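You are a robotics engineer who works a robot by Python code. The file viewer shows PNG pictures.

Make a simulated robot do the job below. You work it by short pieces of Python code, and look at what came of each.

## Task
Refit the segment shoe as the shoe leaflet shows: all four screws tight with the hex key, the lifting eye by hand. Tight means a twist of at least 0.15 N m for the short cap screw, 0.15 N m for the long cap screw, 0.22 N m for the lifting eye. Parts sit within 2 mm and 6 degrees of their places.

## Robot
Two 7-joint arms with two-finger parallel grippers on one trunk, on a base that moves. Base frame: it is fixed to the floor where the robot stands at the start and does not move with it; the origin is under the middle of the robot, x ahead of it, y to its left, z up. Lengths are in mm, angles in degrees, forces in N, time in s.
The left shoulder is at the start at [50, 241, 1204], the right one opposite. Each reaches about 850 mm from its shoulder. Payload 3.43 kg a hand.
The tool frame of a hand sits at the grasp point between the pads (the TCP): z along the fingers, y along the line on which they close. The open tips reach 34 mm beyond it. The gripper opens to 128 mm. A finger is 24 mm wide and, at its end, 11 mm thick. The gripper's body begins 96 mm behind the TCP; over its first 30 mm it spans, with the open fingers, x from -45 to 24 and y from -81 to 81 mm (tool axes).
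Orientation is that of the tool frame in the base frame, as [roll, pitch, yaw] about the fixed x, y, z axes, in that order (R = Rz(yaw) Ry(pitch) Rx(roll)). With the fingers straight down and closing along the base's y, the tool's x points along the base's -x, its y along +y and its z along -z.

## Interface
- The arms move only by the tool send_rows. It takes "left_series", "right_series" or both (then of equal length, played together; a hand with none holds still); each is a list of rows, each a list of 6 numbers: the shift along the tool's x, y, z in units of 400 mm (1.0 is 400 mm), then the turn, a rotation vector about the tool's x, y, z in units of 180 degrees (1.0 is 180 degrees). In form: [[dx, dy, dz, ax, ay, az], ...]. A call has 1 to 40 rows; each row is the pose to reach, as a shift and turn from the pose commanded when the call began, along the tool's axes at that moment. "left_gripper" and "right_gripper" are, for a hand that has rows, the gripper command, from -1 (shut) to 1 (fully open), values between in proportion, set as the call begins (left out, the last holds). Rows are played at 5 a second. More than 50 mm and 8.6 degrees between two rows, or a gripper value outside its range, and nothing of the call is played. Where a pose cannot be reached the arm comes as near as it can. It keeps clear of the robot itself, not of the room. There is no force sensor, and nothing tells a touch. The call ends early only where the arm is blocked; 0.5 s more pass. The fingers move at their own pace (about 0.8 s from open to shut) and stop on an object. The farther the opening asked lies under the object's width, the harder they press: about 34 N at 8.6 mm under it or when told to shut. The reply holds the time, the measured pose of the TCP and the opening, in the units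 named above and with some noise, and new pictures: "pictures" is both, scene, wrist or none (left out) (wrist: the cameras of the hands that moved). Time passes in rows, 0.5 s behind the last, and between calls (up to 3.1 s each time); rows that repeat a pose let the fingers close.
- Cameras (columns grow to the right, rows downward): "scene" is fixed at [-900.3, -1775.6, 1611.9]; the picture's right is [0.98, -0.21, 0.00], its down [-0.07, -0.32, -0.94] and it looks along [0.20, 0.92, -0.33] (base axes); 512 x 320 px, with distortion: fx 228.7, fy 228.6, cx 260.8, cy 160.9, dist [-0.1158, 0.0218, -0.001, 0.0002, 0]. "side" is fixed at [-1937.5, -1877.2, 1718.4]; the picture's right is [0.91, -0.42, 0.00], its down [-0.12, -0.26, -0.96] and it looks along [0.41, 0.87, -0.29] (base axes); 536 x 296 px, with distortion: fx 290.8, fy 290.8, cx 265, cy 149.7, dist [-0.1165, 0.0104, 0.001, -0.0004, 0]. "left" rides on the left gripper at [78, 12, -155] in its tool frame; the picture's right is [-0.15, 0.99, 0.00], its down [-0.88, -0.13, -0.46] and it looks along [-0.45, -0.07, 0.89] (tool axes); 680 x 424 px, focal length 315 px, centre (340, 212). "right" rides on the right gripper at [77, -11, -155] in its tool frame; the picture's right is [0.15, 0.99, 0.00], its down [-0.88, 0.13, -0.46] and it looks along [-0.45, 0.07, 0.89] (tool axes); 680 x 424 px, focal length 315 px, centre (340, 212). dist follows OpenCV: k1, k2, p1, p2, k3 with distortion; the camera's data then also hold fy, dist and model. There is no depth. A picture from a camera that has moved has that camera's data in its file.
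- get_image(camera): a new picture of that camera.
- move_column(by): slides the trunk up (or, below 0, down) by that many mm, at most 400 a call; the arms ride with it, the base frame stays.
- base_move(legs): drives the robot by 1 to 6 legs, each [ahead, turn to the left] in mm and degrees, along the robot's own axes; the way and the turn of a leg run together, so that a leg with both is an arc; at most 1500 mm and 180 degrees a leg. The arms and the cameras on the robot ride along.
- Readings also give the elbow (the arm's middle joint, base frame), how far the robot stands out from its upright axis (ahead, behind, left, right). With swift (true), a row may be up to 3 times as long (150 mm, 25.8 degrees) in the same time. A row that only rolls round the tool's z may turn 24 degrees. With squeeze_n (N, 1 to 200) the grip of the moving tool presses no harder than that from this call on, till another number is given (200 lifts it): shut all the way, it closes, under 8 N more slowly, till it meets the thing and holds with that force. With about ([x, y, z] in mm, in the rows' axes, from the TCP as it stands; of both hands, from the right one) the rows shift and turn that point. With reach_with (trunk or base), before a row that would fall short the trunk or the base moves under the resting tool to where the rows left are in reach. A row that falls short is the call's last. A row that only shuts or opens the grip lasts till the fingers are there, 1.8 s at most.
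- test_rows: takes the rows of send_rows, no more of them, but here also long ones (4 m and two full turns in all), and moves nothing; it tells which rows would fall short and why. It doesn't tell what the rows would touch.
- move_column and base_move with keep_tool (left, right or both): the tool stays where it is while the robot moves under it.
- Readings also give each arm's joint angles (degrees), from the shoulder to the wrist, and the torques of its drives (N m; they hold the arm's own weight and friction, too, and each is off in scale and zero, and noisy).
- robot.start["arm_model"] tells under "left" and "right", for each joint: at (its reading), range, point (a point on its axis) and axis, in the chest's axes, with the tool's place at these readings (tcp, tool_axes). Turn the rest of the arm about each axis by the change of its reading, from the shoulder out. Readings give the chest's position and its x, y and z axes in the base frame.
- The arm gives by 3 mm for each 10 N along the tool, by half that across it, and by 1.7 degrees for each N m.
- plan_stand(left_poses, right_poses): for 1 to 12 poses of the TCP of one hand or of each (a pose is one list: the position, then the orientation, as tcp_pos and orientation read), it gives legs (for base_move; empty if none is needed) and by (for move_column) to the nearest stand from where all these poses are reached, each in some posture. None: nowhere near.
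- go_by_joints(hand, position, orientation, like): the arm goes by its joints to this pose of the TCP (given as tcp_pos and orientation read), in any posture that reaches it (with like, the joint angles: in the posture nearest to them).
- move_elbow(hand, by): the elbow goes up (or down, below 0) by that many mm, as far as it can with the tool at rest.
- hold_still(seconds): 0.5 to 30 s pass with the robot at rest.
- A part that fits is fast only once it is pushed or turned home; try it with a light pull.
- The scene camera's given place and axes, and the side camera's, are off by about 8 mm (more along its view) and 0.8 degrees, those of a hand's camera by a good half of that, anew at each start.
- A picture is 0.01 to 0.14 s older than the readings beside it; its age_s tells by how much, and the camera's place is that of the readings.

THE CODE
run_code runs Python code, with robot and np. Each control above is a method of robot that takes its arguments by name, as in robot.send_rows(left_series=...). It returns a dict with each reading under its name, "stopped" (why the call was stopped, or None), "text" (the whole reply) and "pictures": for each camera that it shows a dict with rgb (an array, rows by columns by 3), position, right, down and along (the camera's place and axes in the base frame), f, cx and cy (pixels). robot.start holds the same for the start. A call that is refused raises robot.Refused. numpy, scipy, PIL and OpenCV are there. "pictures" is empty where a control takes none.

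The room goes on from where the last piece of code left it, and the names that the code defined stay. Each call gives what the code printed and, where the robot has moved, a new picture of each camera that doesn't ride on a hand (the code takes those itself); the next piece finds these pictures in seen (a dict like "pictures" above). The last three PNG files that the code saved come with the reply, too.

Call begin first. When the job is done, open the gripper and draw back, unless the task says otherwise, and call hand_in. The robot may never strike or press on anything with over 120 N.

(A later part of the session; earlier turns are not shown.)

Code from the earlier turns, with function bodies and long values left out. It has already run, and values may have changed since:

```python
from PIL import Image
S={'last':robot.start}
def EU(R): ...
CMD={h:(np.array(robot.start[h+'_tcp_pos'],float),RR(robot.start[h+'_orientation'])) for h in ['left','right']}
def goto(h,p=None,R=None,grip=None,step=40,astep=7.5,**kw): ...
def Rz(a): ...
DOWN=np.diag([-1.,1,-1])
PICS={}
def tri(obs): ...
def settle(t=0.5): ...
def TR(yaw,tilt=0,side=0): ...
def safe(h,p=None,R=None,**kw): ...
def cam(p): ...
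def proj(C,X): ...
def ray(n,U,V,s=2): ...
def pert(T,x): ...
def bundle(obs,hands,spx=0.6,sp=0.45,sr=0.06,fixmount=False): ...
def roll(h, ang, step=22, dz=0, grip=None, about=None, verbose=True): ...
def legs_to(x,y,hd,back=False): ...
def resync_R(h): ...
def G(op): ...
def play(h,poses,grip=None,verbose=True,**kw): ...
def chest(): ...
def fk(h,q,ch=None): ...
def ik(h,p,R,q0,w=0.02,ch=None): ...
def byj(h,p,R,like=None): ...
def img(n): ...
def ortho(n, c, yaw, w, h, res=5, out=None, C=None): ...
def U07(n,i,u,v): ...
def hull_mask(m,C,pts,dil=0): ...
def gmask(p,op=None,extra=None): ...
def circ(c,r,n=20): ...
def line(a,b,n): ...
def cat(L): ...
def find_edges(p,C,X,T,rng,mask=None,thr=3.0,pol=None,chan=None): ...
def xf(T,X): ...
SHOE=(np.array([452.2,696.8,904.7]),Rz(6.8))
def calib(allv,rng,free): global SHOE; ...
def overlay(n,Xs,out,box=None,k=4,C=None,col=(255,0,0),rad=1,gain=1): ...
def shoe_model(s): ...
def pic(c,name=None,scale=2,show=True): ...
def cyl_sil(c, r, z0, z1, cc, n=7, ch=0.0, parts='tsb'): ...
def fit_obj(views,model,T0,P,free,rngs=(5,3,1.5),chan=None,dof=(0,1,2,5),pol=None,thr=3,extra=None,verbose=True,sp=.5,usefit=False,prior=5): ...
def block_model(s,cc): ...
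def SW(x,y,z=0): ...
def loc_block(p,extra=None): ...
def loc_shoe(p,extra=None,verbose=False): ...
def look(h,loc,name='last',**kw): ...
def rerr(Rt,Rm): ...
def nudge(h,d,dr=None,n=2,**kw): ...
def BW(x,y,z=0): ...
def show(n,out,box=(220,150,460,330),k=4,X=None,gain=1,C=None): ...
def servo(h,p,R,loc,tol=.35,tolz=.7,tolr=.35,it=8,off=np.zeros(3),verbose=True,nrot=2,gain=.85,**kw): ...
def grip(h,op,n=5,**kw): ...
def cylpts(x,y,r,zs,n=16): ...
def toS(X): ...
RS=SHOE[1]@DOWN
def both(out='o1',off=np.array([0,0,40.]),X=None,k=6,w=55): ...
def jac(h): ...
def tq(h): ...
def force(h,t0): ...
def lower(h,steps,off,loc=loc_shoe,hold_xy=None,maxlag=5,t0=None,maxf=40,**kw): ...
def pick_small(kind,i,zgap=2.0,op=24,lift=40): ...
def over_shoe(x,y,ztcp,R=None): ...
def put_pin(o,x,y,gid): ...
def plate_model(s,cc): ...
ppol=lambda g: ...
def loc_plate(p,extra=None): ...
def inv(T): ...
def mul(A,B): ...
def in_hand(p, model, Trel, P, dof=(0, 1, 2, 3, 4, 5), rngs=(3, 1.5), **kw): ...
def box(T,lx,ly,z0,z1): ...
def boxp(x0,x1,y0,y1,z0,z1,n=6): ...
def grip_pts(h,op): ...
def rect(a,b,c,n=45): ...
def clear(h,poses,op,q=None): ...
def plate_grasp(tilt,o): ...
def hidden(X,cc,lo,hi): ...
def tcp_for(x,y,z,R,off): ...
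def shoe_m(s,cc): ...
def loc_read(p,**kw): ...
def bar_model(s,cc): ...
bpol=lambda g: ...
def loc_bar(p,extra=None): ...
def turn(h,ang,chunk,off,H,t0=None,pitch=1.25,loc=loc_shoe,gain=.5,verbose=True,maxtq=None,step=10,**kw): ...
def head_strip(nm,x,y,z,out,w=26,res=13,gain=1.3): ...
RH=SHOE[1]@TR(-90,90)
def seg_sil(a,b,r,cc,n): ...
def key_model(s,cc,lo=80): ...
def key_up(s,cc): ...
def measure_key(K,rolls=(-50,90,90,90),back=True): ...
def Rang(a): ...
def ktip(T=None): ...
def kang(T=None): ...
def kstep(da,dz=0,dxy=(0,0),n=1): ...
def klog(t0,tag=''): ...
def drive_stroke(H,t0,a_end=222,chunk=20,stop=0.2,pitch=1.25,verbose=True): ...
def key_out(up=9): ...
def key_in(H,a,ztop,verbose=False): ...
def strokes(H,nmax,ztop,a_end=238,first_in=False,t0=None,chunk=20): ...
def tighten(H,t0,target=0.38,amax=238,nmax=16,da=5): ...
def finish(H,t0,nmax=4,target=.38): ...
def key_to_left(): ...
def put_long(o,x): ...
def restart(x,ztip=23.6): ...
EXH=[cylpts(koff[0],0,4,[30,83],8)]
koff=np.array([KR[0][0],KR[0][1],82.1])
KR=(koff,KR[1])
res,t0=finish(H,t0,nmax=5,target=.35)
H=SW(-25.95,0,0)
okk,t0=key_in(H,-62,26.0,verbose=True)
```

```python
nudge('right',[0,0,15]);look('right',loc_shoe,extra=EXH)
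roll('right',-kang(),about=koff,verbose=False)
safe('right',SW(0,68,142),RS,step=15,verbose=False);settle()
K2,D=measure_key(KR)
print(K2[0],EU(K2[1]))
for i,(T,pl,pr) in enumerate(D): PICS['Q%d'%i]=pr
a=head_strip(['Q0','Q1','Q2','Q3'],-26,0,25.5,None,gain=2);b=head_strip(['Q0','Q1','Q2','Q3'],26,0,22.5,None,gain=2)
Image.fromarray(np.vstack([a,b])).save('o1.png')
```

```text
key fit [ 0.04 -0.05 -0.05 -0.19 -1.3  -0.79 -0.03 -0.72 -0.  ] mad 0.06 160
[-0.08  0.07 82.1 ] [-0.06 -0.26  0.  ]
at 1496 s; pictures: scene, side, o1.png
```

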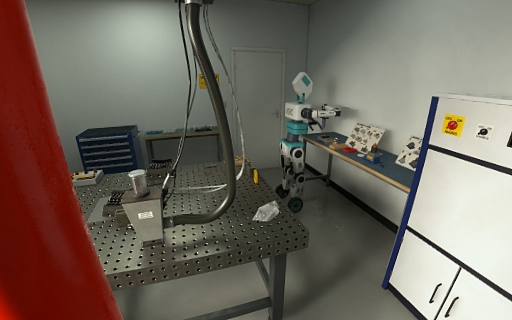

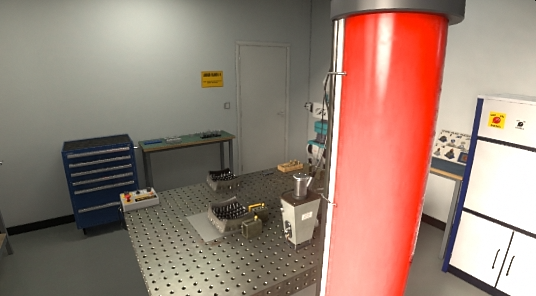

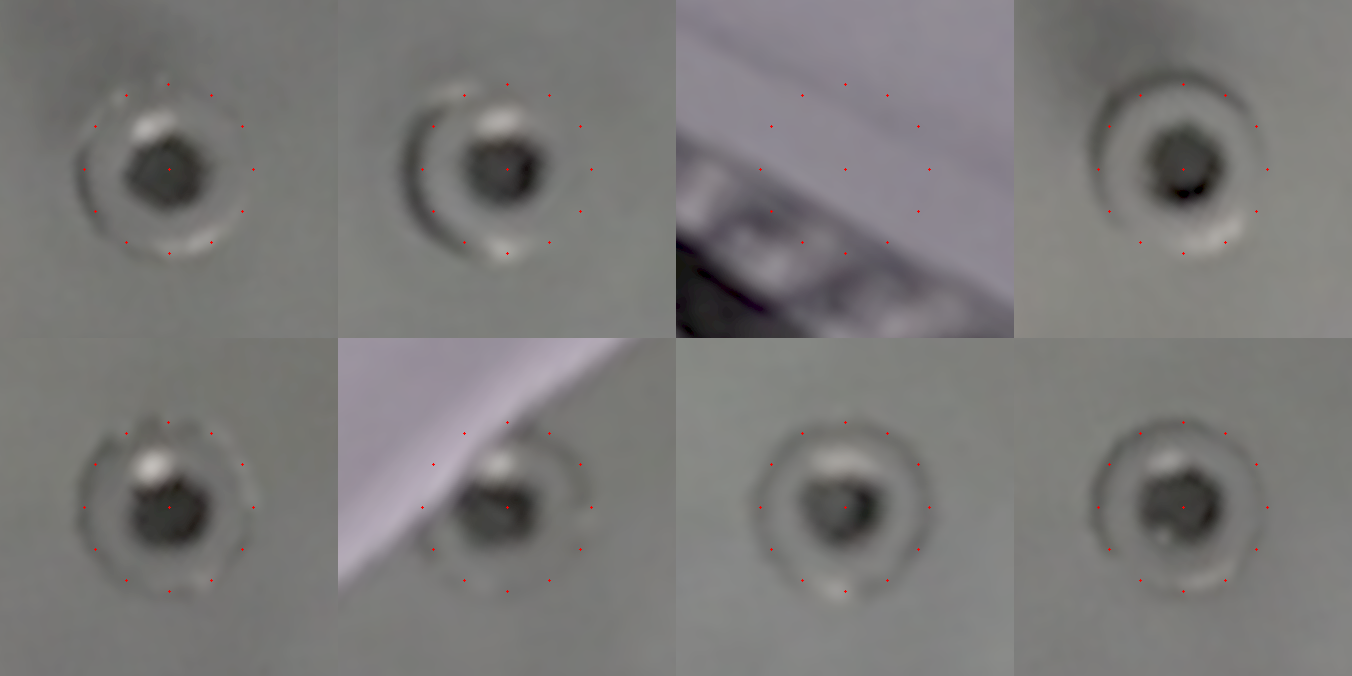

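```python
def key_in_hop(H,a,ztop):
    R=Rang(a);d=a-kang()
    if abs(d)>3: roll('right',d,about=koff,verbose=False)
    t0=None
    for k in range(9):
        R=Rang(a+9*k)
        if k: nudge('right',[0,0,3.5]);kstep(9,0)
        servo('right',H+[0,0,ztop+1.5],R,loc_shoe,off=koff,tol=.45,tolz=1,extra=EXH,gain=.65,it=5,verbose=False,tolr=.8)
        t0=np.mean([tq('right'),np.array(settle()['right_joint torques'])],0)
        for i in range(9):
            e=H[:2]-xf(PICS['last']['fit'],koff)[0][:2];zb=ktip()[2]
            nudge('right',np.r_[e*.5 if np.linalg.norm(e)>.3 else [0,0],-1.2]);look('right',loc_shoe,extra=EXH)
            F=force('right',t0)
            if F[2]>3.5 and zb-ktip()[2]<.5: break
        print(' hop a %.0f'%kang(),ktip().round(1),F.round(0))
        if ktip()[2]<ztop-2.8: return True,t0
    return False,t0
goto('right',tcp_for(-26,0,50,Rang(-62),koff),Rang(-62),verbose=False,step=20)
goto('right',tcp_for(-26,0,33,CMD['right'][1],koff),verbose=False,step=8);look('right',loc_shoe,extra=EXH)
okk,t0=key_in_hop(H,-62,25.7)
both(off=koff,k=6,w=45)
assert okk
res,t0=strokes(H,1,None,first_in=True,t0=t0);print(res)
```

```text
hop a -62 [-25.6   0.2  25.7] [-1. -0.  5.]
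 hop a -53 [-25.6   0.2  25.4] [-1. -1.  6.]
 hop a -44 [-25.9   0.   21.5] [-2.  2.  6.]
 stroke to a 236 z 20.1 t7 [0.01 0.03 0.05 0.06 0.05 0.04 0.05 0.02 0.03 0.02 0.03 0.02 0.01 0.03] op 5.4
False
at 1527 s; pictures: scene, side, o1.png
```

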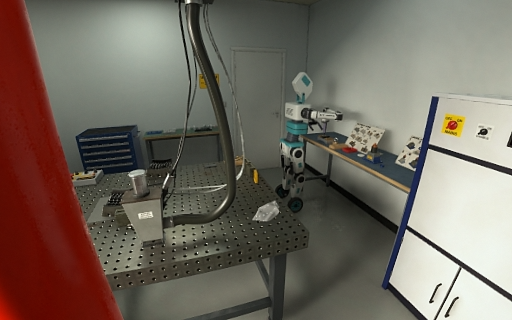

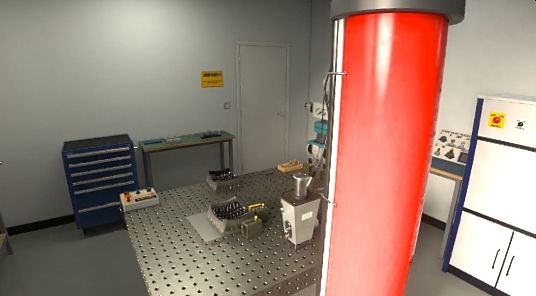

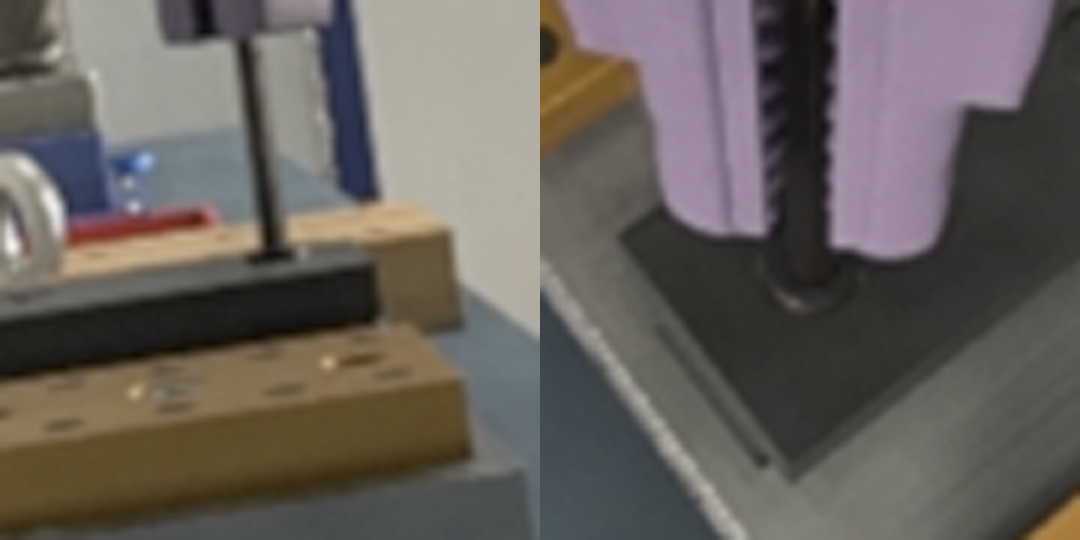

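```python
key_in_slide=key_in
def key_in(H,a,ztop,verbose=False): return key_in_hop(H,a-1,ztop)
res,t0=finish(H,t0,nmax=5,target=.35);print(res)
both(off=koff,k=6,w=45)
```

```text
hop a -7 [-26.    0.1  20.1] [-3. -0.  7.]
 stroke to a 238 z 19.3 t7 [ 0.09  0.09  0.04  0.05  0.04  0.05  0.02  0.08  0.09  0.04  0.05  0.05  0.08  0.04 -0.04  0.06  0.06] op 5.4
 hop a -65 [-26.    0.2  19.6] [1. 2. 5.]
 stroke to a 235 z 18.2 t7 [ 0.06  0.05 -0.02  0.08  0.01  0.01  0.05  0.04  0.05  0.04  0.02  0.04 -0.04  0.06  0.04  0.05  0.06  0.04  0.06 -0.01] op 5.4
 hop a -8 [-26.    0.2  18.2] [ 0. -0.  4.]
 stroke to a 217 z 17.5 t7 [0.04 0.04 0.05 0.04 0.04 0.02 0.04 0.01 0.04 0.08 0.06 0.04 0.05 0.14 0.2 ] op 5.4
tighten [(222, 0.24, 5.5), (226, 0.24, 5.5), (232, 0.26, 5.5), (237, 0.27, 5.5), (242, 0.36, 5.5)]
 rest [0.24, 0.26, 0.22] tip [-25.6   0.4  17.6] F [0. 1. 7.]
True
at 1601 s; pictures: scene, side, o1.png
```

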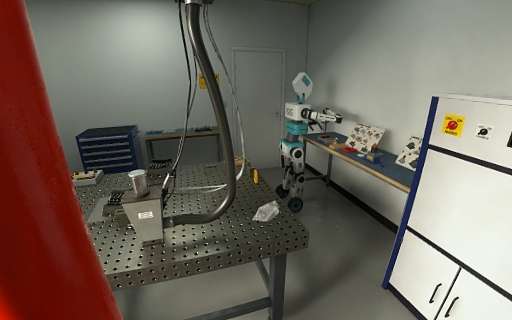

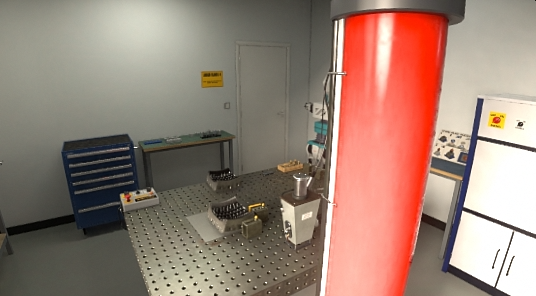

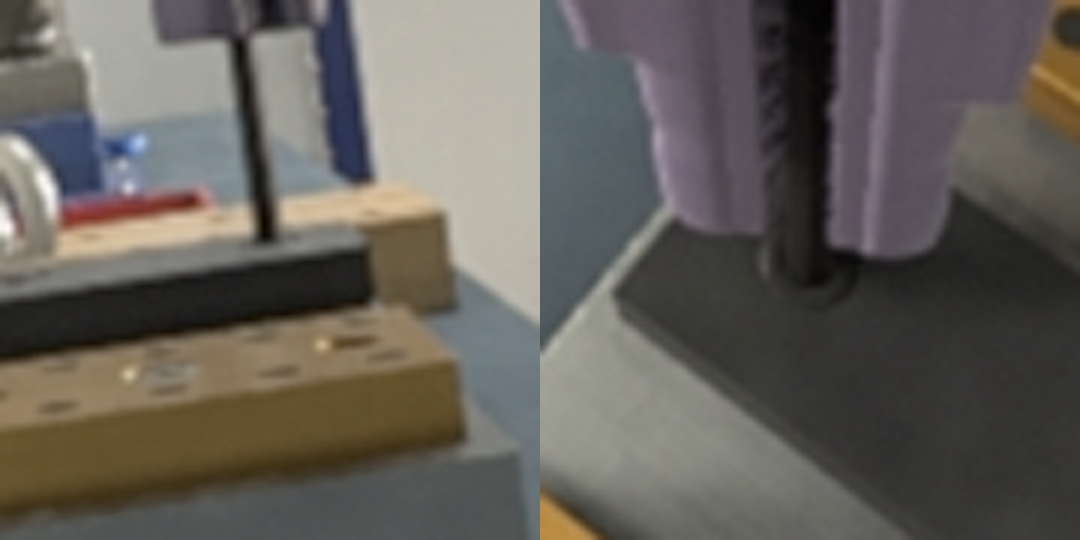

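```python
print(S['last']['right_joint angles'])
for i in range(2):
    kstep(4,0);print('t7 %.2f'%(tq('right')[6]-t0[6]),S['last']['right_opening'])
    if S['last']['right_opening']>5.8: break
look('right',loc_shoe,extra=EXH)
kstep(-2,0);key_out(12);nudge('right',[0,0,25]);print(S['last']['right_opening'])
look('right',loc_shoe,extra=EXH)
roll('right',-kang(),about=koff,verbose=False)
KL=key_to_left()
```

```text
[80.7, 30.6, -78.0, 116.1, -94.3, 99.5, 146.5]
t7 0.36 5.5
t7 0.37 5.6
5.3
left target [  1.13 148.57  98.73]
servo [ 1.3 -9.   0.4] [-0.2 -2.7 -0.1] [-0.9  0.4  0. ] rot [ 0.38  0.09 -0.33]
servo [-0.6 -0.9  0.5] [ 0.  -1.2  0.6] [-0.2  1.6 -0.4] [ 0.4  0.4 -0. ] rot [-0.23 -0.15  0.14]
at 1619 s; pictures: scene, side, o1.png
```

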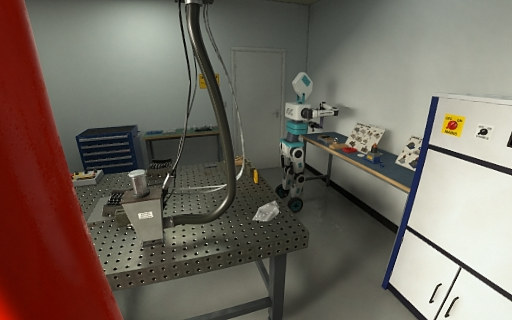

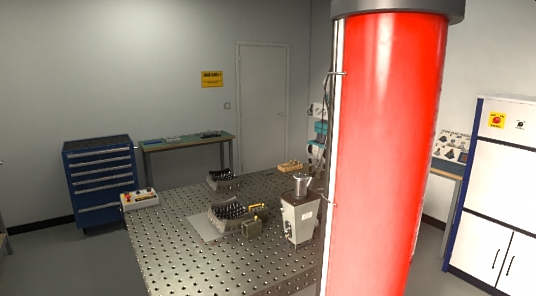

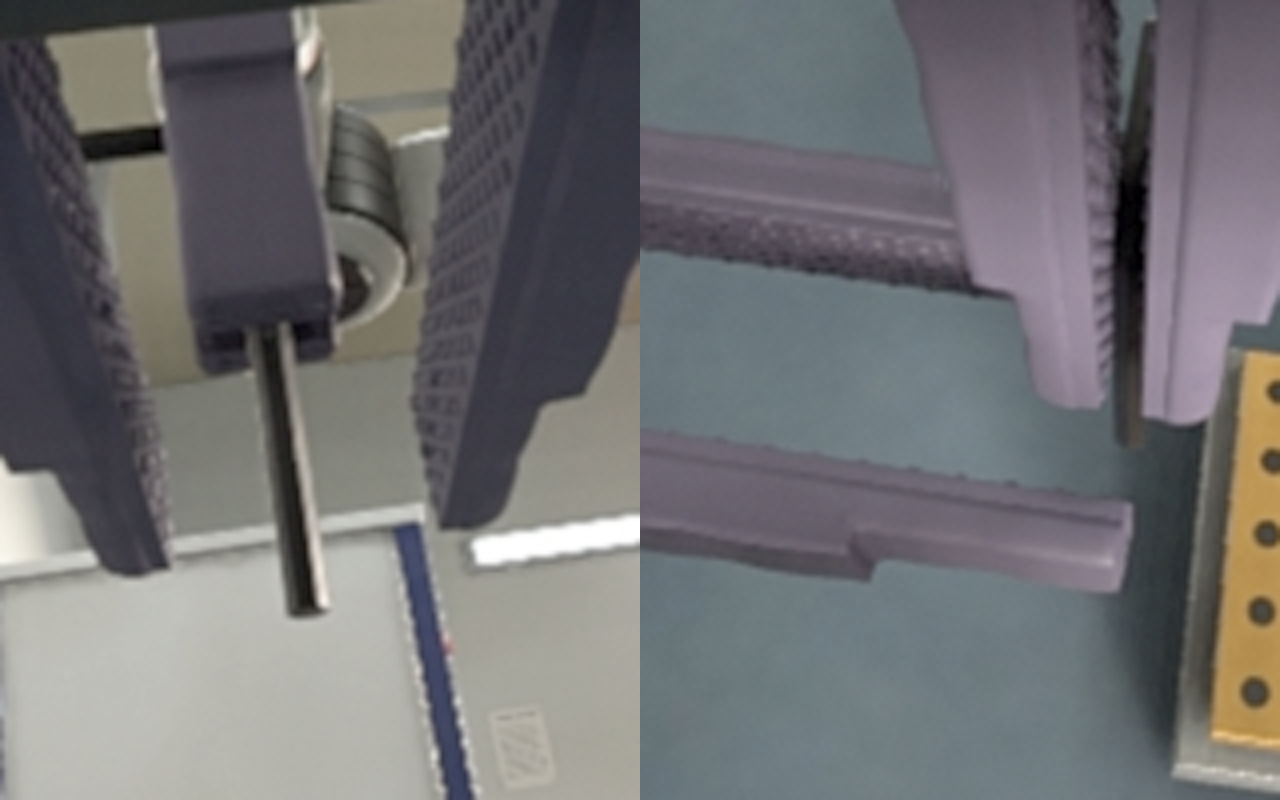

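```python
grip('left',0,6);assert 4<S['last']['left_opening']<7.5
grip('right',30,4)
goto('right',CMD['right'][0]+[0,0,70],step=12,verbose=False)
safe('left',SW(-20,215,106),RH,step=20,verbose=False)
safe('left',SW(-10,235,72),SHOE[1]@TR(-90,66),step=20,verbose=False)
safe('right',SW(10,-60,210),RS,verbose=False,grip=1)
nm=[]
for i,yw in enumerate([20,-70,-160,-250]):
    safe('right',[502,540,1010],TR(yw),verbose=False);settle();pic('right','Y%d'%i,show=False);nm.append('Y%d'%i)
ims=[show(n,None,box=(260,170,430,340),k=4) for n in nm]
Image.fromarray(np.vstack([np.hstack(ims[:2]),np.hstack(ims[2:])])).save('o1.png')
```

```text
opening 5.8
opening 30.4
at 1640 s; pictures: scene, side, o1.png
```

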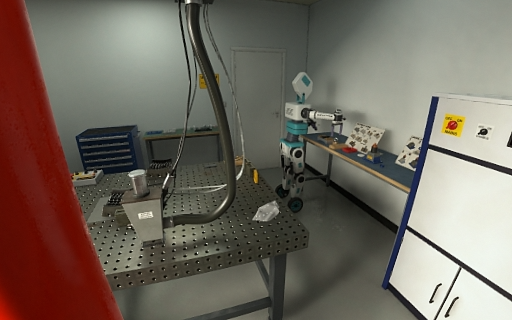

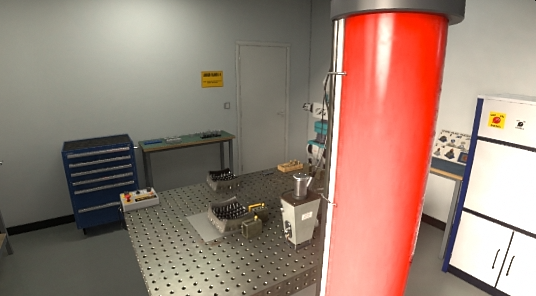

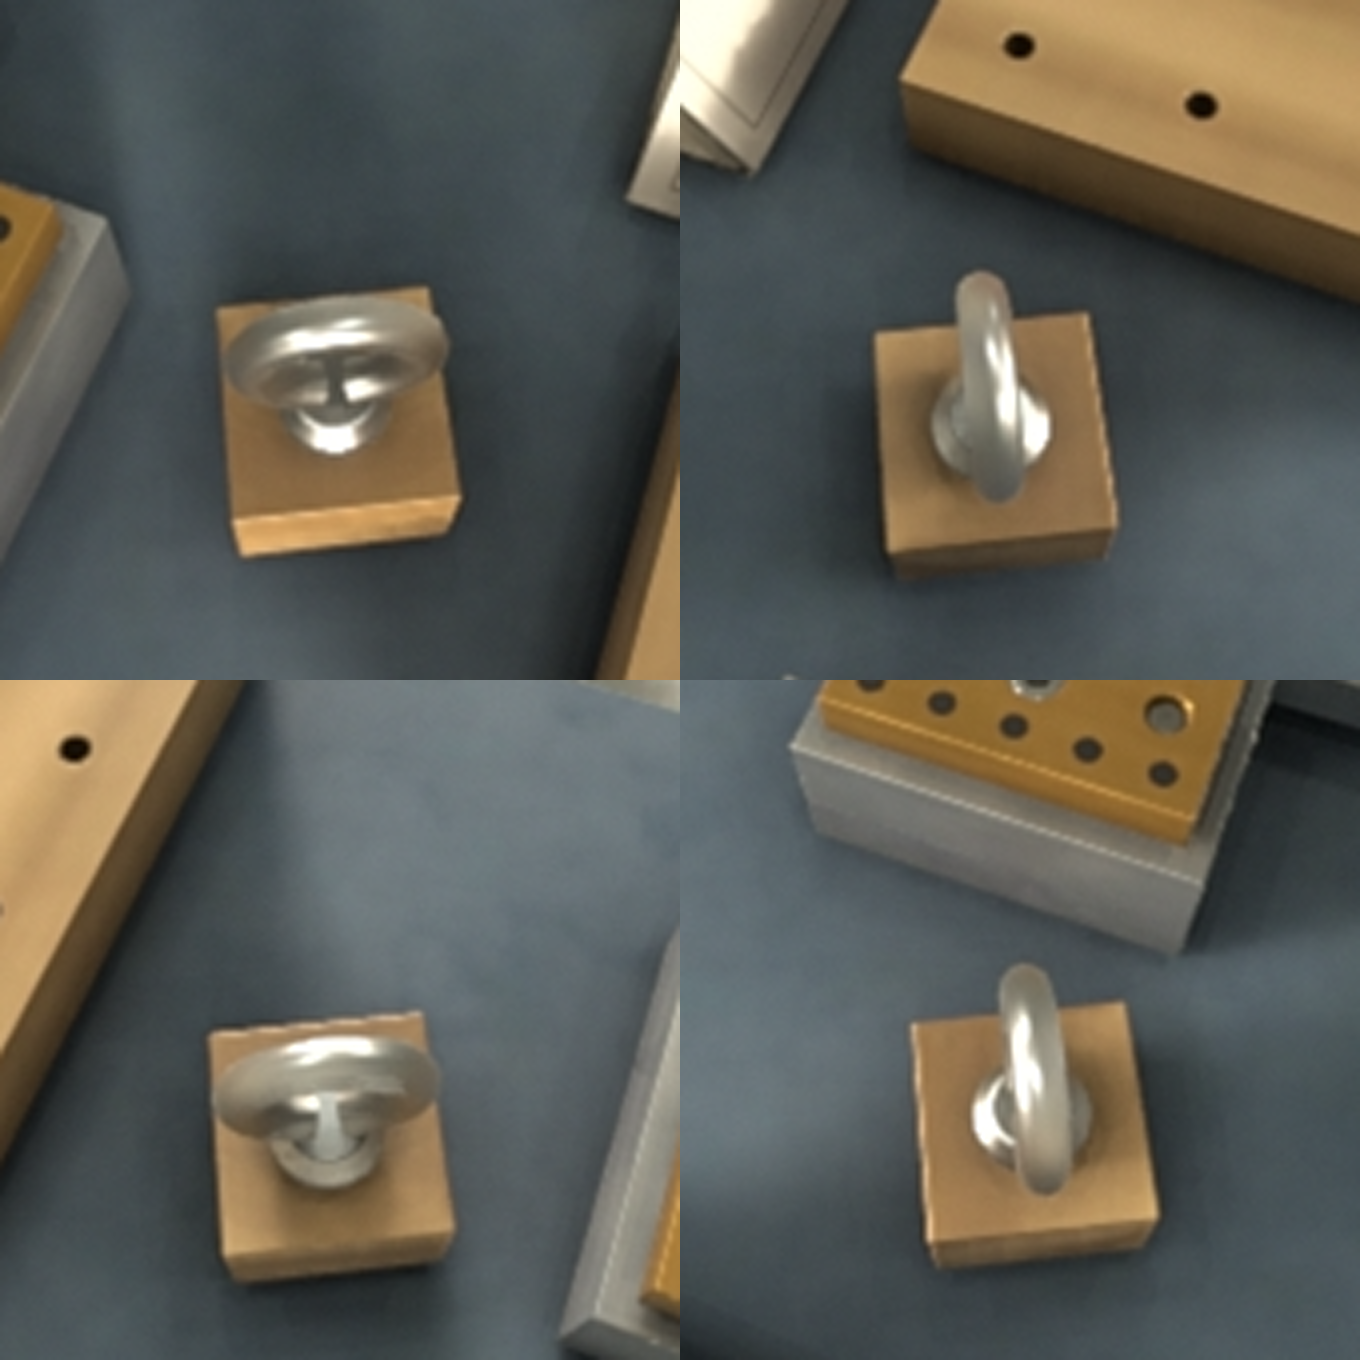

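```python
def Yp(i,u,v): return ('Y%d'%i,260+(u-680*(i%2))/4,170+(v-680*(i//2))/4,1)
cs=[tri([Yp(0,233,517),Yp(1,1117,527),Yp(2,422,1013),Yp(3,911,1024)]),tri([Yp(0,461,495),Yp(1,1087,315),Yp(2,209,1033),Yp(3,927,1243)]),
    tri([Yp(0,428,288),Yp(1,875,332),Yp(2,223,1256),Yp(3,1159,1219)]),tri([Yp(0,217,309),Yp(1,888,553),Yp(2,455,1229),Yp(3,1124,1003)])]
for c in cs: print(c)
cc_=np.mean([c[0] for c in cs],0);d=cs[2][0]+cs[1][0]-cs[0][0]-cs[3][0];eyaw=np.degrees(np.arctan2(d[1],d[0]));print(cc_,eyaw)
EP=dict(a=25,zc=24,Rc=17.5,rt=5,ex=0,ey=0,ea=0,rc=12.5)
def torus_sil(s,cc,lo=-25,hi=205,n=30,both=False):
    th=np.radians(np.linspace(lo,hi,n));Q=Rz(s['ea'])
    rad=np.c_[np.cos(th),0*th,np.sin(th)]@Q.T;t=np.c_[-np.sin(th),0*th,np.cos(th)]@Q.T
    c=np.array([s['ex'],s['ey'],s['zc']])+s['Rc']*rad
    m=np.cross(t,cc-c);nm=np.linalg.norm(m,axis=1);m/=nm[:,None]
    L=[]
    th0=np.radians(np.linspace(0,360,72));C0=np.array([EP['ex'],EP['ey'],EP['zc']])+EP['Rc']*np.c_[np.cos(th0),0*th0,np.sin(th0)]@Rz(EP['ea']).T
    c0=np.array([EP['ex'],EP['ey'],EP['zc']])+EP['Rc']*np.c_[np.cos(th),0*th,np.sin(th)]@Rz(EP['ea']).T;t0_=np.c_[-np.sin(th),0*th,np.cos(th)]@Rz(EP['ea']).T
    m0=np.cross(t0_,cc-c0);m0/=np.linalg.norm(m0,axis=1)[:,None]
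    for sg in (1,-1):
        X0=c0+sg*(EP['rt']+1.2)*m0;dr=X0-cc;dr/=np.linalg.norm(dr,axis=1)[:,None]
        dist=np.linalg.norm(np.cross((C0-cc)[None],dr[:,None]),axis=2).min(1)
        zz=np.linalg.norm((cc+dr*((4-cc[2])/dr[:,2])[:,None])[:,:2],axis=1)
        k=(dist>EP['rt']+.9)&(zz>14)
        L.append(((c+sg*s['rt']*m)[k],sg*t[k]))
    return L
def eye_model(s,cc):
    a=s['a'];c=[(-a,-a,0),(a,-a,0),(a,a,0),(-a,a,0)];L=[]
    th0=np.radians(np.linspace(0,360,72));C0=np.array([0,0,EP['zc']])+EP['Rc']*np.c_[np.cos(th0),0*th0,np.sin(th0)]
    for i,(nx,ny) in enumerate([(0,-1),(1,0),(0,1),(-1,0)]):
        if cc[0]*nx+cc[1]*ny<22:
            X,T=line(c[i],c[(i+1)%4],14);X0=X*25/a;dr=X0-cc;dr/=np.linalg.norm(dr,axis=1)[:,None]
            k=np.linalg.norm(np.cross((C0-cc)[None],dr[:,None]),axis=2).min(1)>8;L.append((X[k],T[k]))
    return cat(L+torus_sil(s,cc))
EYE=(cc_,Rz(eyaw))
EYE,E2=fit_obj(nm,eye_model,EYE,EP,['zc'],rngs=(4,3),chan=(1,0,-.5),thr=2);EP.update(E2)
EYE,E2=fit_obj(nm,eye_model,EYE,EP,['a','zc','Rc','rt','ex','ey','ea'],rngs=(2,1.5),chan=(1,0,-.5),thr=2);EP.update(E2)
ims=[show(n,None,box=(300,220,390,320),k=4,X=xf(EYE,eye_model(EP,xf(inv(EYE),cam(n)[0])[0])[0])) for n in nm]
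Image.fromarray(np.hstack(ims)).save('o1.png')
```

```text
(array([470.97, 546.4 , 895.87]), array([0.93, 0.67, 0.12, 1.56]))
(array([497.06, 506.58, 895.58]), array([0.9 , 0.93, 0.18, 1.29]))
(array([537.1 , 532.78, 895.14]), array([0.13, 0.62, 0.1 , 0.83]))
(array([510.39, 572.88, 894.66]), array([0.33, 0.87, 0.22, 0.95]))
[503.88 539.66 895.31] -56.551674198544106
n 242 mad 0.36 pose [504.06 539.69 889.46] [  0.    0.  -56.3] {'zc': 31.33}
n 218 mad 0.15 pose [503.81 539.58 894.33] [  0.     0.   -56.53] {'a': 24.27, 'zc': 29.27, 'Rc': 17.27, 'rt': 5.0, 'ex': 0.02, 'ey': 0.28, 'ea': 0.54}
at 1640 s; pictures: o1.png
```

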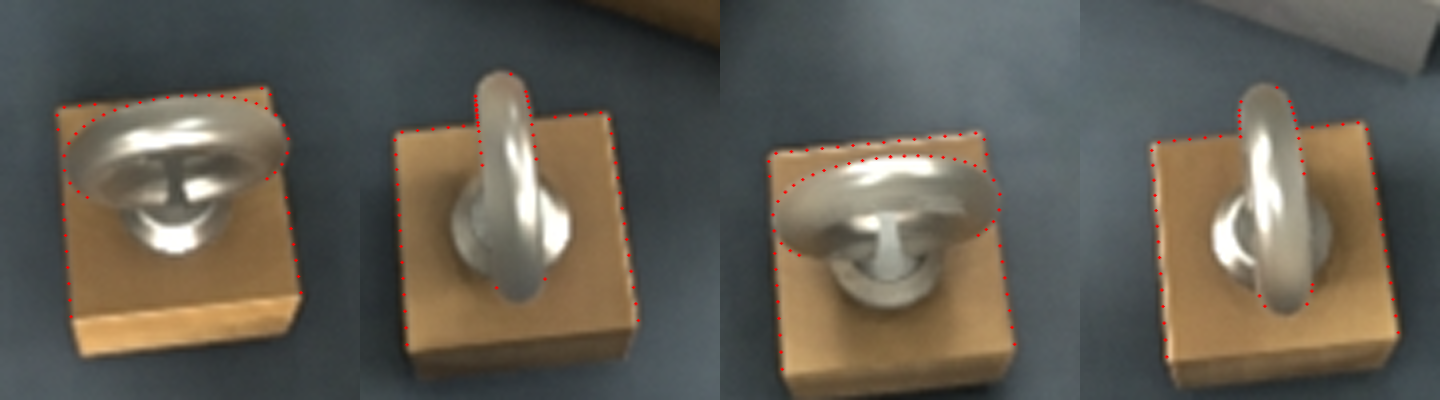

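```python
def loc_eye(p,extra=None):
    fit_obj([p],eye_model,EYE,EP,[],rngs=(3,1.5),chan=(1,0,-.5),thr=2,dof=(),verbose=False,sp=.6); return p['fit']
ec=xf(EYE,[EP['ex'],EP['ey'],0])[0];Re=EYE[1]@Rz(EP['ea'])@DOWN
safe('right',[502,540,1010],TR(-150),verbose=False)
safe('right',ec+[0,0,100],Re,grip=G(36),verbose=False)
servo('right',ec+[0,0,92],Re,loc_eye,tol=.8,tolz=1.5)
goto('right',CMD['right'][0]-[0,0,42],step=8,verbose=False)
T=servo('right',ec+[0,0,48],Re,loc_eye,tol=.45,tolz=.7,gain=.7)
a=show('last',None,box=(280,170,410,310),k=4)
oe=T[1].T@(ec-T[0]);print('collar base in tool',oe)
grip('right',0,6)
pic('right','last',show=False);b=show('last',None,box=(280,170,410,310),k=4)
t0=tq('right');nudge('right',[0,0,6]);print(force('right',t0).round(0));nudge('right',[0,0,34])
pic('right','last',show=False);c=show('last',None,box=(280,170,410,310),k=4)
Image.fromarray(np.hstack([a,b,c])).save('o1.png')
```

```text
servo [ 2.4  1.4 -1.9] [0.  0.2 0.7] rot [0.06 0.1  0.06]
servo [ 0.4  0.6 -1.9] [ 0.6  0.6 -0.7] [-0.6 -0.1 -1. ] [-0.5 -0.1  1.1] [ 0.7 -0.6  0. ] [-0.5 -0.   1.1] [-0.4 -0.2  0.3] [0.7 0.6 0.2] [0.5 0.2 0.3] rot [0.06 0.09 0.02]
collar base in tool [-0.05  0.5  47.71]
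opening 9.6
[ 0. -0. -2.]
at 1658 s; pictures: scene, side, o1.png
```

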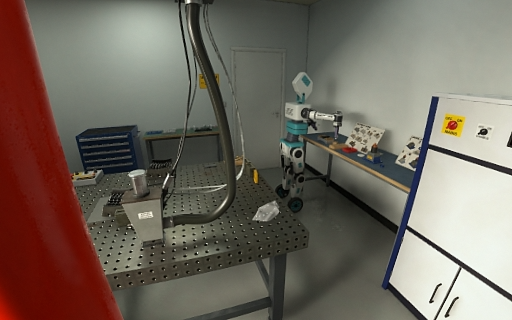

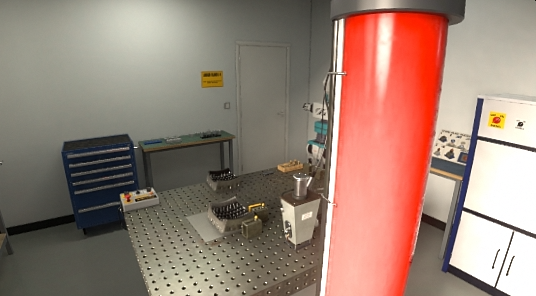

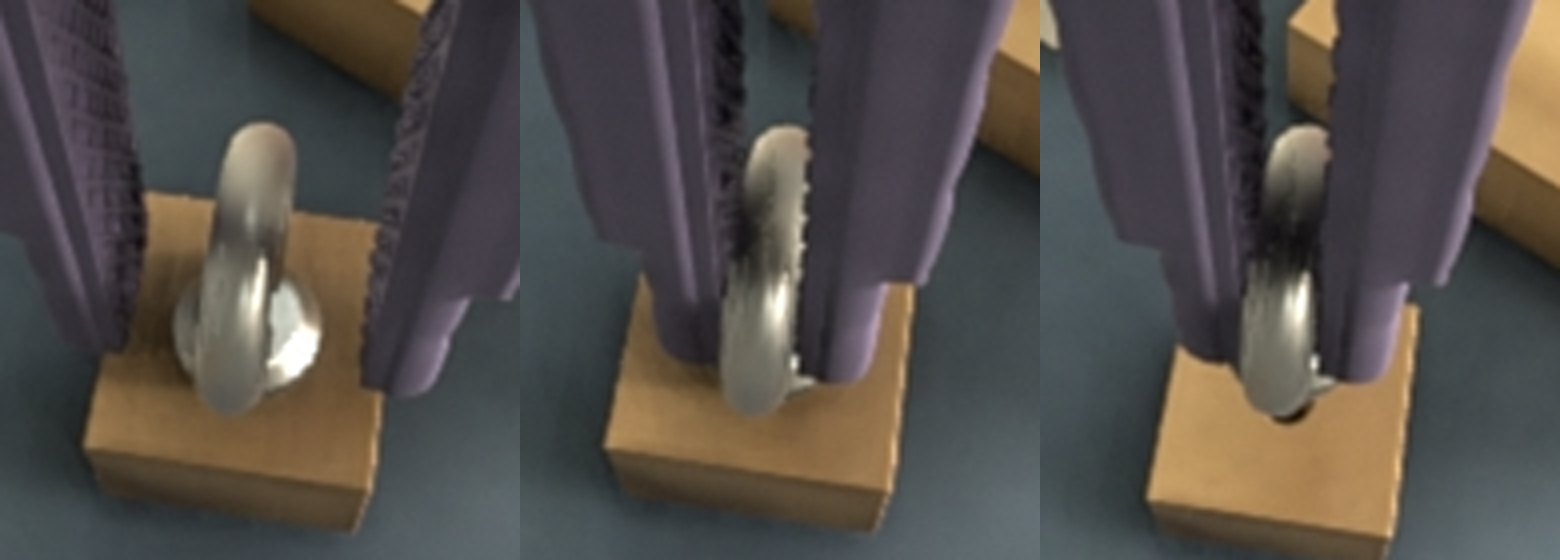

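```python
goto('right',CMD['right'][0]*[1,1,0]+[0,0,1040],verbose=False)
safe('right',SW(90,40,130),Rang(-14),verbose=False)
goto('right',SW(90,40,108),verbose=False,step=10)
EXE=[cylpts(0,0,24,[-6,48],10),cylpts(0,0,6,[48,66],8)]
ims=[];CL=None
for a in (0,90,90,-270+90):
    if a: roll('right',a,verbose=False)
    settle();T=look('right',loc_shoe,extra=EXE);pl=pic('left');CL=CL or cam(pl)
    cc=xf(inv(T),CL[0])[0];u=proj(CL,xf(T,[0,0,50]))[0].astype(int)
    X=np.vstack([cat(seg_sil((0,0,oe[2]-2.5),(0,0,oe[2]+22.5),5,cc,5))[0]])
    ims.append(overlay(pl,xf(T,X),None,box=(u[0]-26,u[1]-36,u[0]+26,u[1]+26),k=9,C=CL,gain=1.3))
Image.fromarray(np.hstack(ims[:3])).save('o1.png');print(kang())
```

```text
-13.243953209979367
at 1670 s; pictures: scene, side, o1.png
```

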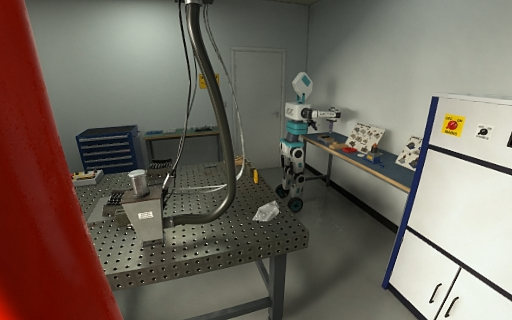

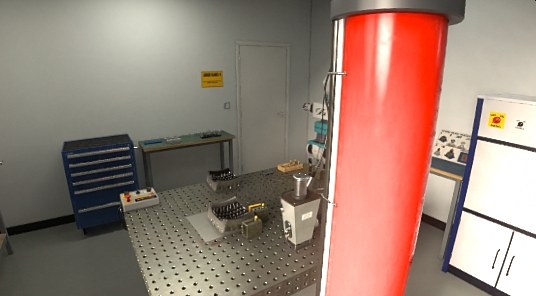

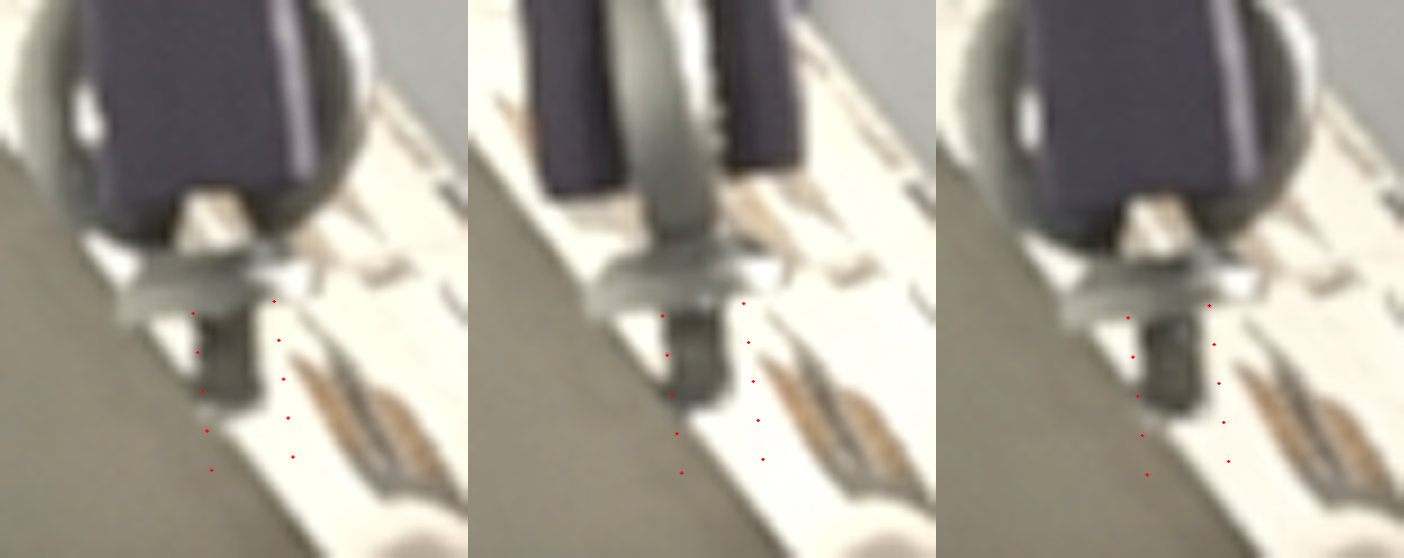

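```python
eo=np.array([-.45,0,oe[2]+14]);H=SW(90,0,0);R=Rang(-60)
goto('right',tcp_for(90,0,40,R,eo),R,verbose=False,step=15)
goto('right',tcp_for(90,0,2,R,eo),R,verbose=False,step=10)
servo('right',SW(90,0,-7),R,loc_shoe,off=eo,tol=.4,extra=EXE,gain=.7)
t0=tq('right')
T=lower('right',[1.5]*8,eo,hold_xy=H,maxlag=3,t0=t0,extra=EXE,maxf=4.5)
both(off=np.array([0,0,45.]),k=5,w=55)
assert toS(xf(T,eo)[0])[2]<-10.3
T=turn('right',290,29,eo,H,t0=t0,pitch=3,extra=EXE)
for i in range(6):
    nudge('right',[0,0,1.2]);T=look('right',loc_shoe,extra=EXE);F=force('right',t0);print('pull',toS(xf(T,eo)[0]).round(1),F.round(0),S['last']['right_opening'])
    if F[2]<-6: break
```

```text
STOPPED None | ['right hand out of reach, approached as far as the arm can: row 2 (row 2: joint 7 at its end (1 is at the shoulder); short by 3.0 mm and 2.0 degrees)']
servo [ 0.2  0.7 -1.5] [-0.   1.4 -1. ] [-0.8  3.2 -1.1] [-0.4  0.8 -0.3] [0.6 0.4 0.1] [ 0.4  0.4 -0.6] [0.3 0.5 0.1] [-1.  -0.3  0.3] [0.1 0.5 0.3] rot [0.15 0.57 2.67]
  down 1.5 tip [89.8 -0.7 -9. ] lag -0.2 F [-0. -0. -0.]
  down 3.0 tip [ 90.4   0.7 -10.8] lag -0.5 F [-0. -0.  0.]
  down 4.5 tip [ 90.1   0.1 -13.1] lag -1.2 F [-0.  0.  0.]
  down 6.0 tip [ 90.2   0.1 -13.5] lag -0.2 F [-0. -0. -0.]
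  down 7.5 tip [ 90.1   0.1 -15.1] lag -0.3 F [-0. -0. -0.]
  down 9.0 tip [ 90.    0.2 -17.9] lag -1.5 F [ 2.  1. -2.]
  down 10.5 tip [ 90.    0.2 -17.8] lag 0.0 F [ 2. -0.  1.]
  down 12.0 tip [ 90.    0.2 -17.9] lag 1.5 F [ 0. -1.  5.]
    29 tip [ 90.2  -0.  -17.7] F [ 1. -1.  5.] t7 0.03 lag 0.2 j7 -144 op 9.6
    58 tip [ 90.2   0.  -18.2] F [2. 1. 3.] t7 0.07 lag 0.1 j7 -115 op 9.6
    87 tip [ 90.3  -0.1 -18.5] F [ 2. -1.  5.] t7 0.05 lag -0.1 j7 -85 op 9.6
   116 tip [ 90.2  -0.3 -18.7] F [ 1. -0.  5.] t7 0.06 lag -0.0 j7 -56 op 9.6
   145 tip [ 90.   -0.1 -18.5] F [ 1. -1.  7.] t7 0.09 lag 0.3 j7 -28 op 9.6
   174 tip [ 89.6  -0.4 -18.5] F [ 3. -1.  5.] t7 0.07 lag 0.1 j7 1 op 9.6
   203 tip [ 89.4  -0.3 -18.5] F [ 3. -1.  8.] t7 0.05 lag 0.1 j7 30 op 9.6
   232 tip [ 90.2  -0.1 -18. ] F [ 1. -1.  6.] t7 -0.01 lag 0.1 j7 59 op 9.6
   261 tip [ 90.2   0.2 -19.1] F [ 0. -2.  6.] t7 0.10 lag -0.2 j7 88 op 9.6
   290 tip [ 90.5   0.1 -18.8] F [ 0. -2.  6.] t7 0.05 lag -0.0 j7 117 op 9.6
pull [ 90.4   0.2 -18.9] [ 1. -1.  5.] 9.6
pull [ 90.4   0.2 -18.9] [ 2. -1.  2.] 9.6
pull [ 90.3   0.2 -19. ] [ 3. -1. -0.] 9.6
pull [ 90.2   0.2 -19.1] [ 4.  1. -3.] 9.6
pull [ 90.2   0.2 -19.1] [ 3.  0. -6.] 9.6
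pull [ 90.2   0.1 -19.2] [ 5.  2. -8.] 9.6
at 1696 s; pictures: scene, side, o1.png
```

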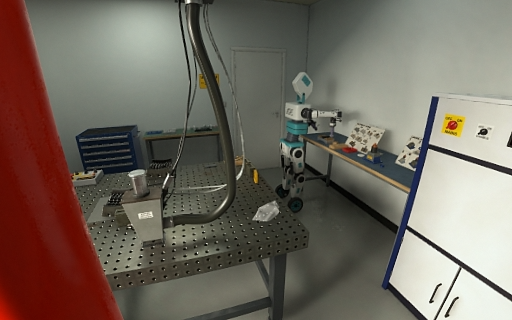

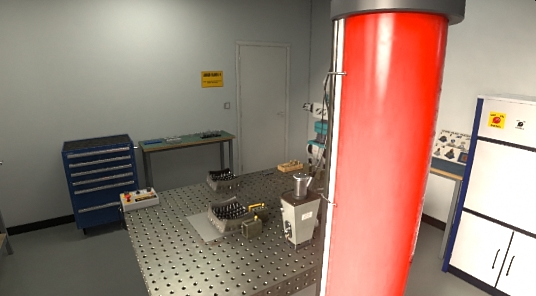

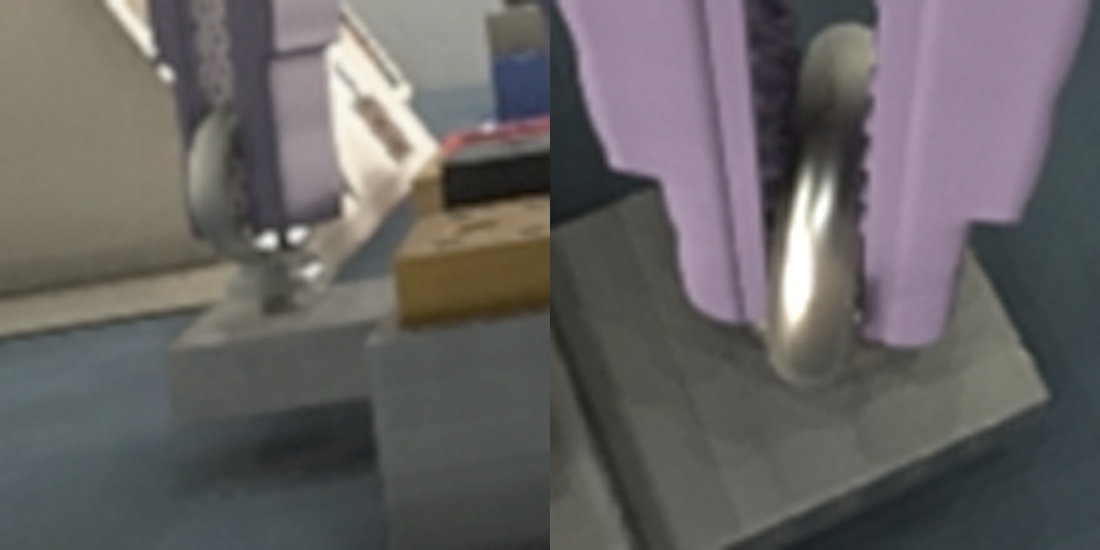

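```python
def etip(): return toS(xf(PICS['last']['fit'],eo)[0])
EXE2=[cylpts(0,0,24,[-6,50],10)]
def regrip(zt):
    a=kang()-180
    F=force('right',t0);nudge('right',F*0.2*[.7,.7,1.3],n=1)
    grip('right',32,3)
    goto('right',CMD['right'][0]+[0,0,46],step=12,verbose=False)
    roll('right',-180,verbose=False)
    R=Rang(a)
    servo('right',SW(90,0,zt+46),R,loc_shoe,off=eo,tol=1.2,tolz=2,it=3,verbose=False,tolr=.6)
    goto('right',CMD['right'][0]-[0,0,44],step=10,verbose=False)
    servo('right',SW(90,0,zt),R,loc_shoe,off=eo,tol=.45,tolz=.7,it=6,verbose=False,gain=.7,extra=EXE2,tolr=.6)
    t=np.mean([tq('right'),np.array(settle()['right_joint torques'])],0)
    grip('right',0,5);look('right',loc_shoe,extra=EXE2)
    return t
def eturn(a_end,chunk=20,stop=.2):
    h=[]
    while kang()<a_end-2:
        da=min(chunk,a_end-kang());F=force('right',t0)
        dz=1.5*da/360+(0.3 if F[2]<-2 else(-0.3 if F[2]>6 else 0))
        roll('right',da,step=8,dz=dz,verbose=False)
        look('right',loc_shoe,extra=EXE2);F=force('right',t0);d7=tq('right')[6]-t0[6];h.append(d7)
        if abs(d7)>stop: break
        if np.linalg.norm(F[:2])>5: nudge('right',np.r_[F[:2]*.08,0],n=1)
    print(' a %.0f tip'%kang(),etip().round(1),'F',F.round(0),'t7',np.round(h,2),'op',S['last']['right_opening'])
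    return abs(d7)>stop
eo=np.array([0,0,61.7]);zt=-19.1;TOT=0
for k in range(4):
    t0=regrip(zt)
    a0=kang();hit=eturn(a0+180-(10 if k<2 else 0));TOT+=kang()-a0;zt-=1.5*(kang()-a0)/360
    if hit: break
both(off=np.array([0,0,45.]),k=5,w=55);print(zt,TOT)
```

```text
opening 32.0
opening 9.7
 a 223 tip [ 90.6  -0.3 -19.2] F [-0.  0. -3.] t7 [0.   0.04 0.07 0.08 0.06 0.03 0.06 0.03 0.08] op 9.7
opening 31.8
opening 9.7
 a 213 tip [ 90.9  -0.3 -19.9] F [ 3.  2. -2.] t7 [0.06 0.07 0.05 0.08 0.09 0.09 0.11 0.08 0.04] op 9.7
opening 31.5
opening 9.6
 a 213 tip [ 90.1   0.2 -21.4] F [1. 2. 3.] t7 [0.04 0.04 0.06 0.06 0.06 0.08 0.05 0.06 0.03] op 9.6
opening 31.6
opening 9.9
 a 213 tip [ 90.    0.3 -22.1] F [-2.  3. -0.] t7 [0.1  0.08 0.1  0.09 0.09 0.1  0.06 0.06 0.09] op 9.9
-22.015200288729275 699.6480692950254
at 1774 s; pictures: scene, side, o1.png
```

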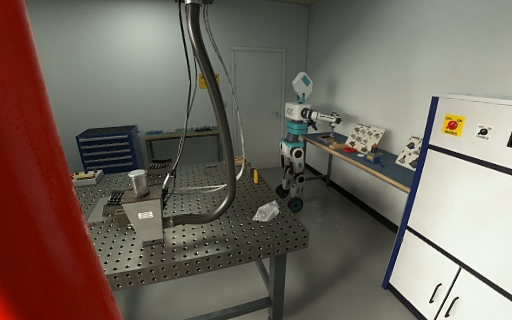

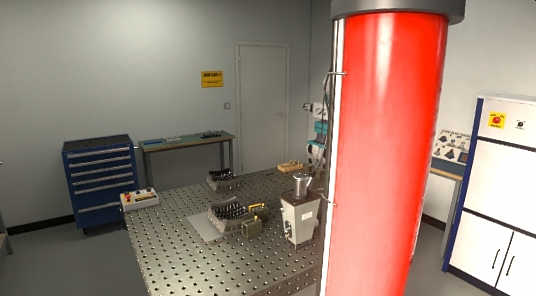

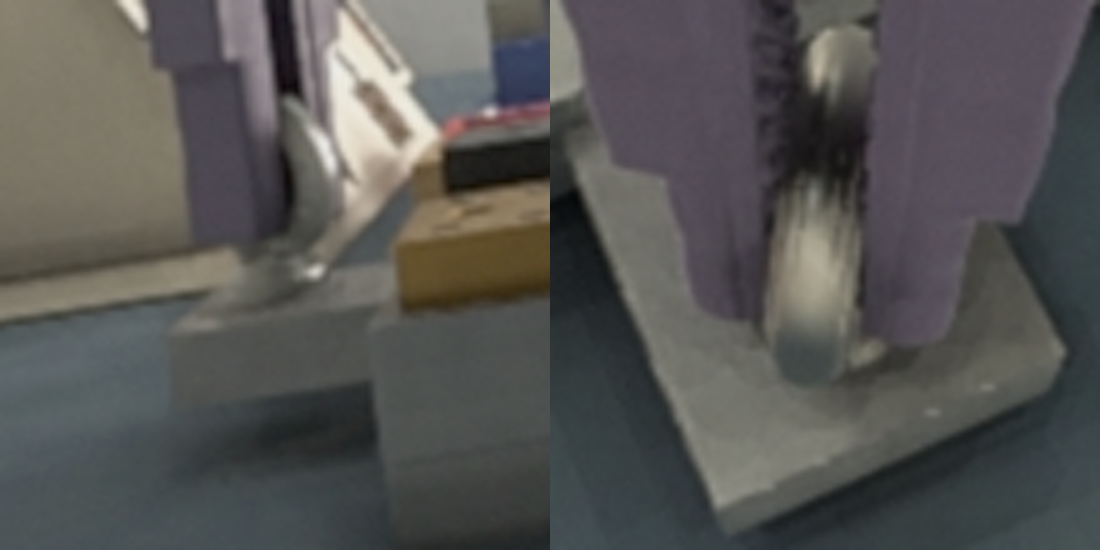

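```python
for k in range(4):
    t0=regrip(zt)
    a0=kang();hit=eturn(a0+180,chunk=12,stop=.22);TOT+=kang()-a0;zt-=1.5*(kang()-a0)/360
    if hit: break
both(off=np.array([0,0,45.]),k=5,w=55);print(hit,zt,TOT,kang())
```

```text
opening 31.9
opening 9.6
 a 213 tip [ 90.4  -0.1 -23.2] F [ 2.  5. -2.] t7 [0.1  0.05 0.08 0.1  0.06 0.05 0.06 0.05 0.04 0.06 0.06 0.04 0.04 0.06 0.05] op 9.6
opening 31.7
opening 9.5
 a 213 tip [ 89.9   0.3 -22.8] F [-0. -0.  3.] t7 [ 0.1   0.09  0.09  0.06  0.12  0.08  0.08  0.1   0.1   0.12 -0.01  0.1   0.09  0.12  0.08] op 9.5
opening 31.6
opening 9.8
 a 105 tip [ 89.8   0.1 -23.5] F [ 0. -0.  1.] t7 [0.06 0.07 0.07 0.08 0.07 0.22] op 9.8
True -23.81259918508554 1131.0238044205282 104.87383548382456
at 1835 s; pictures: scene, side, o1.png
```

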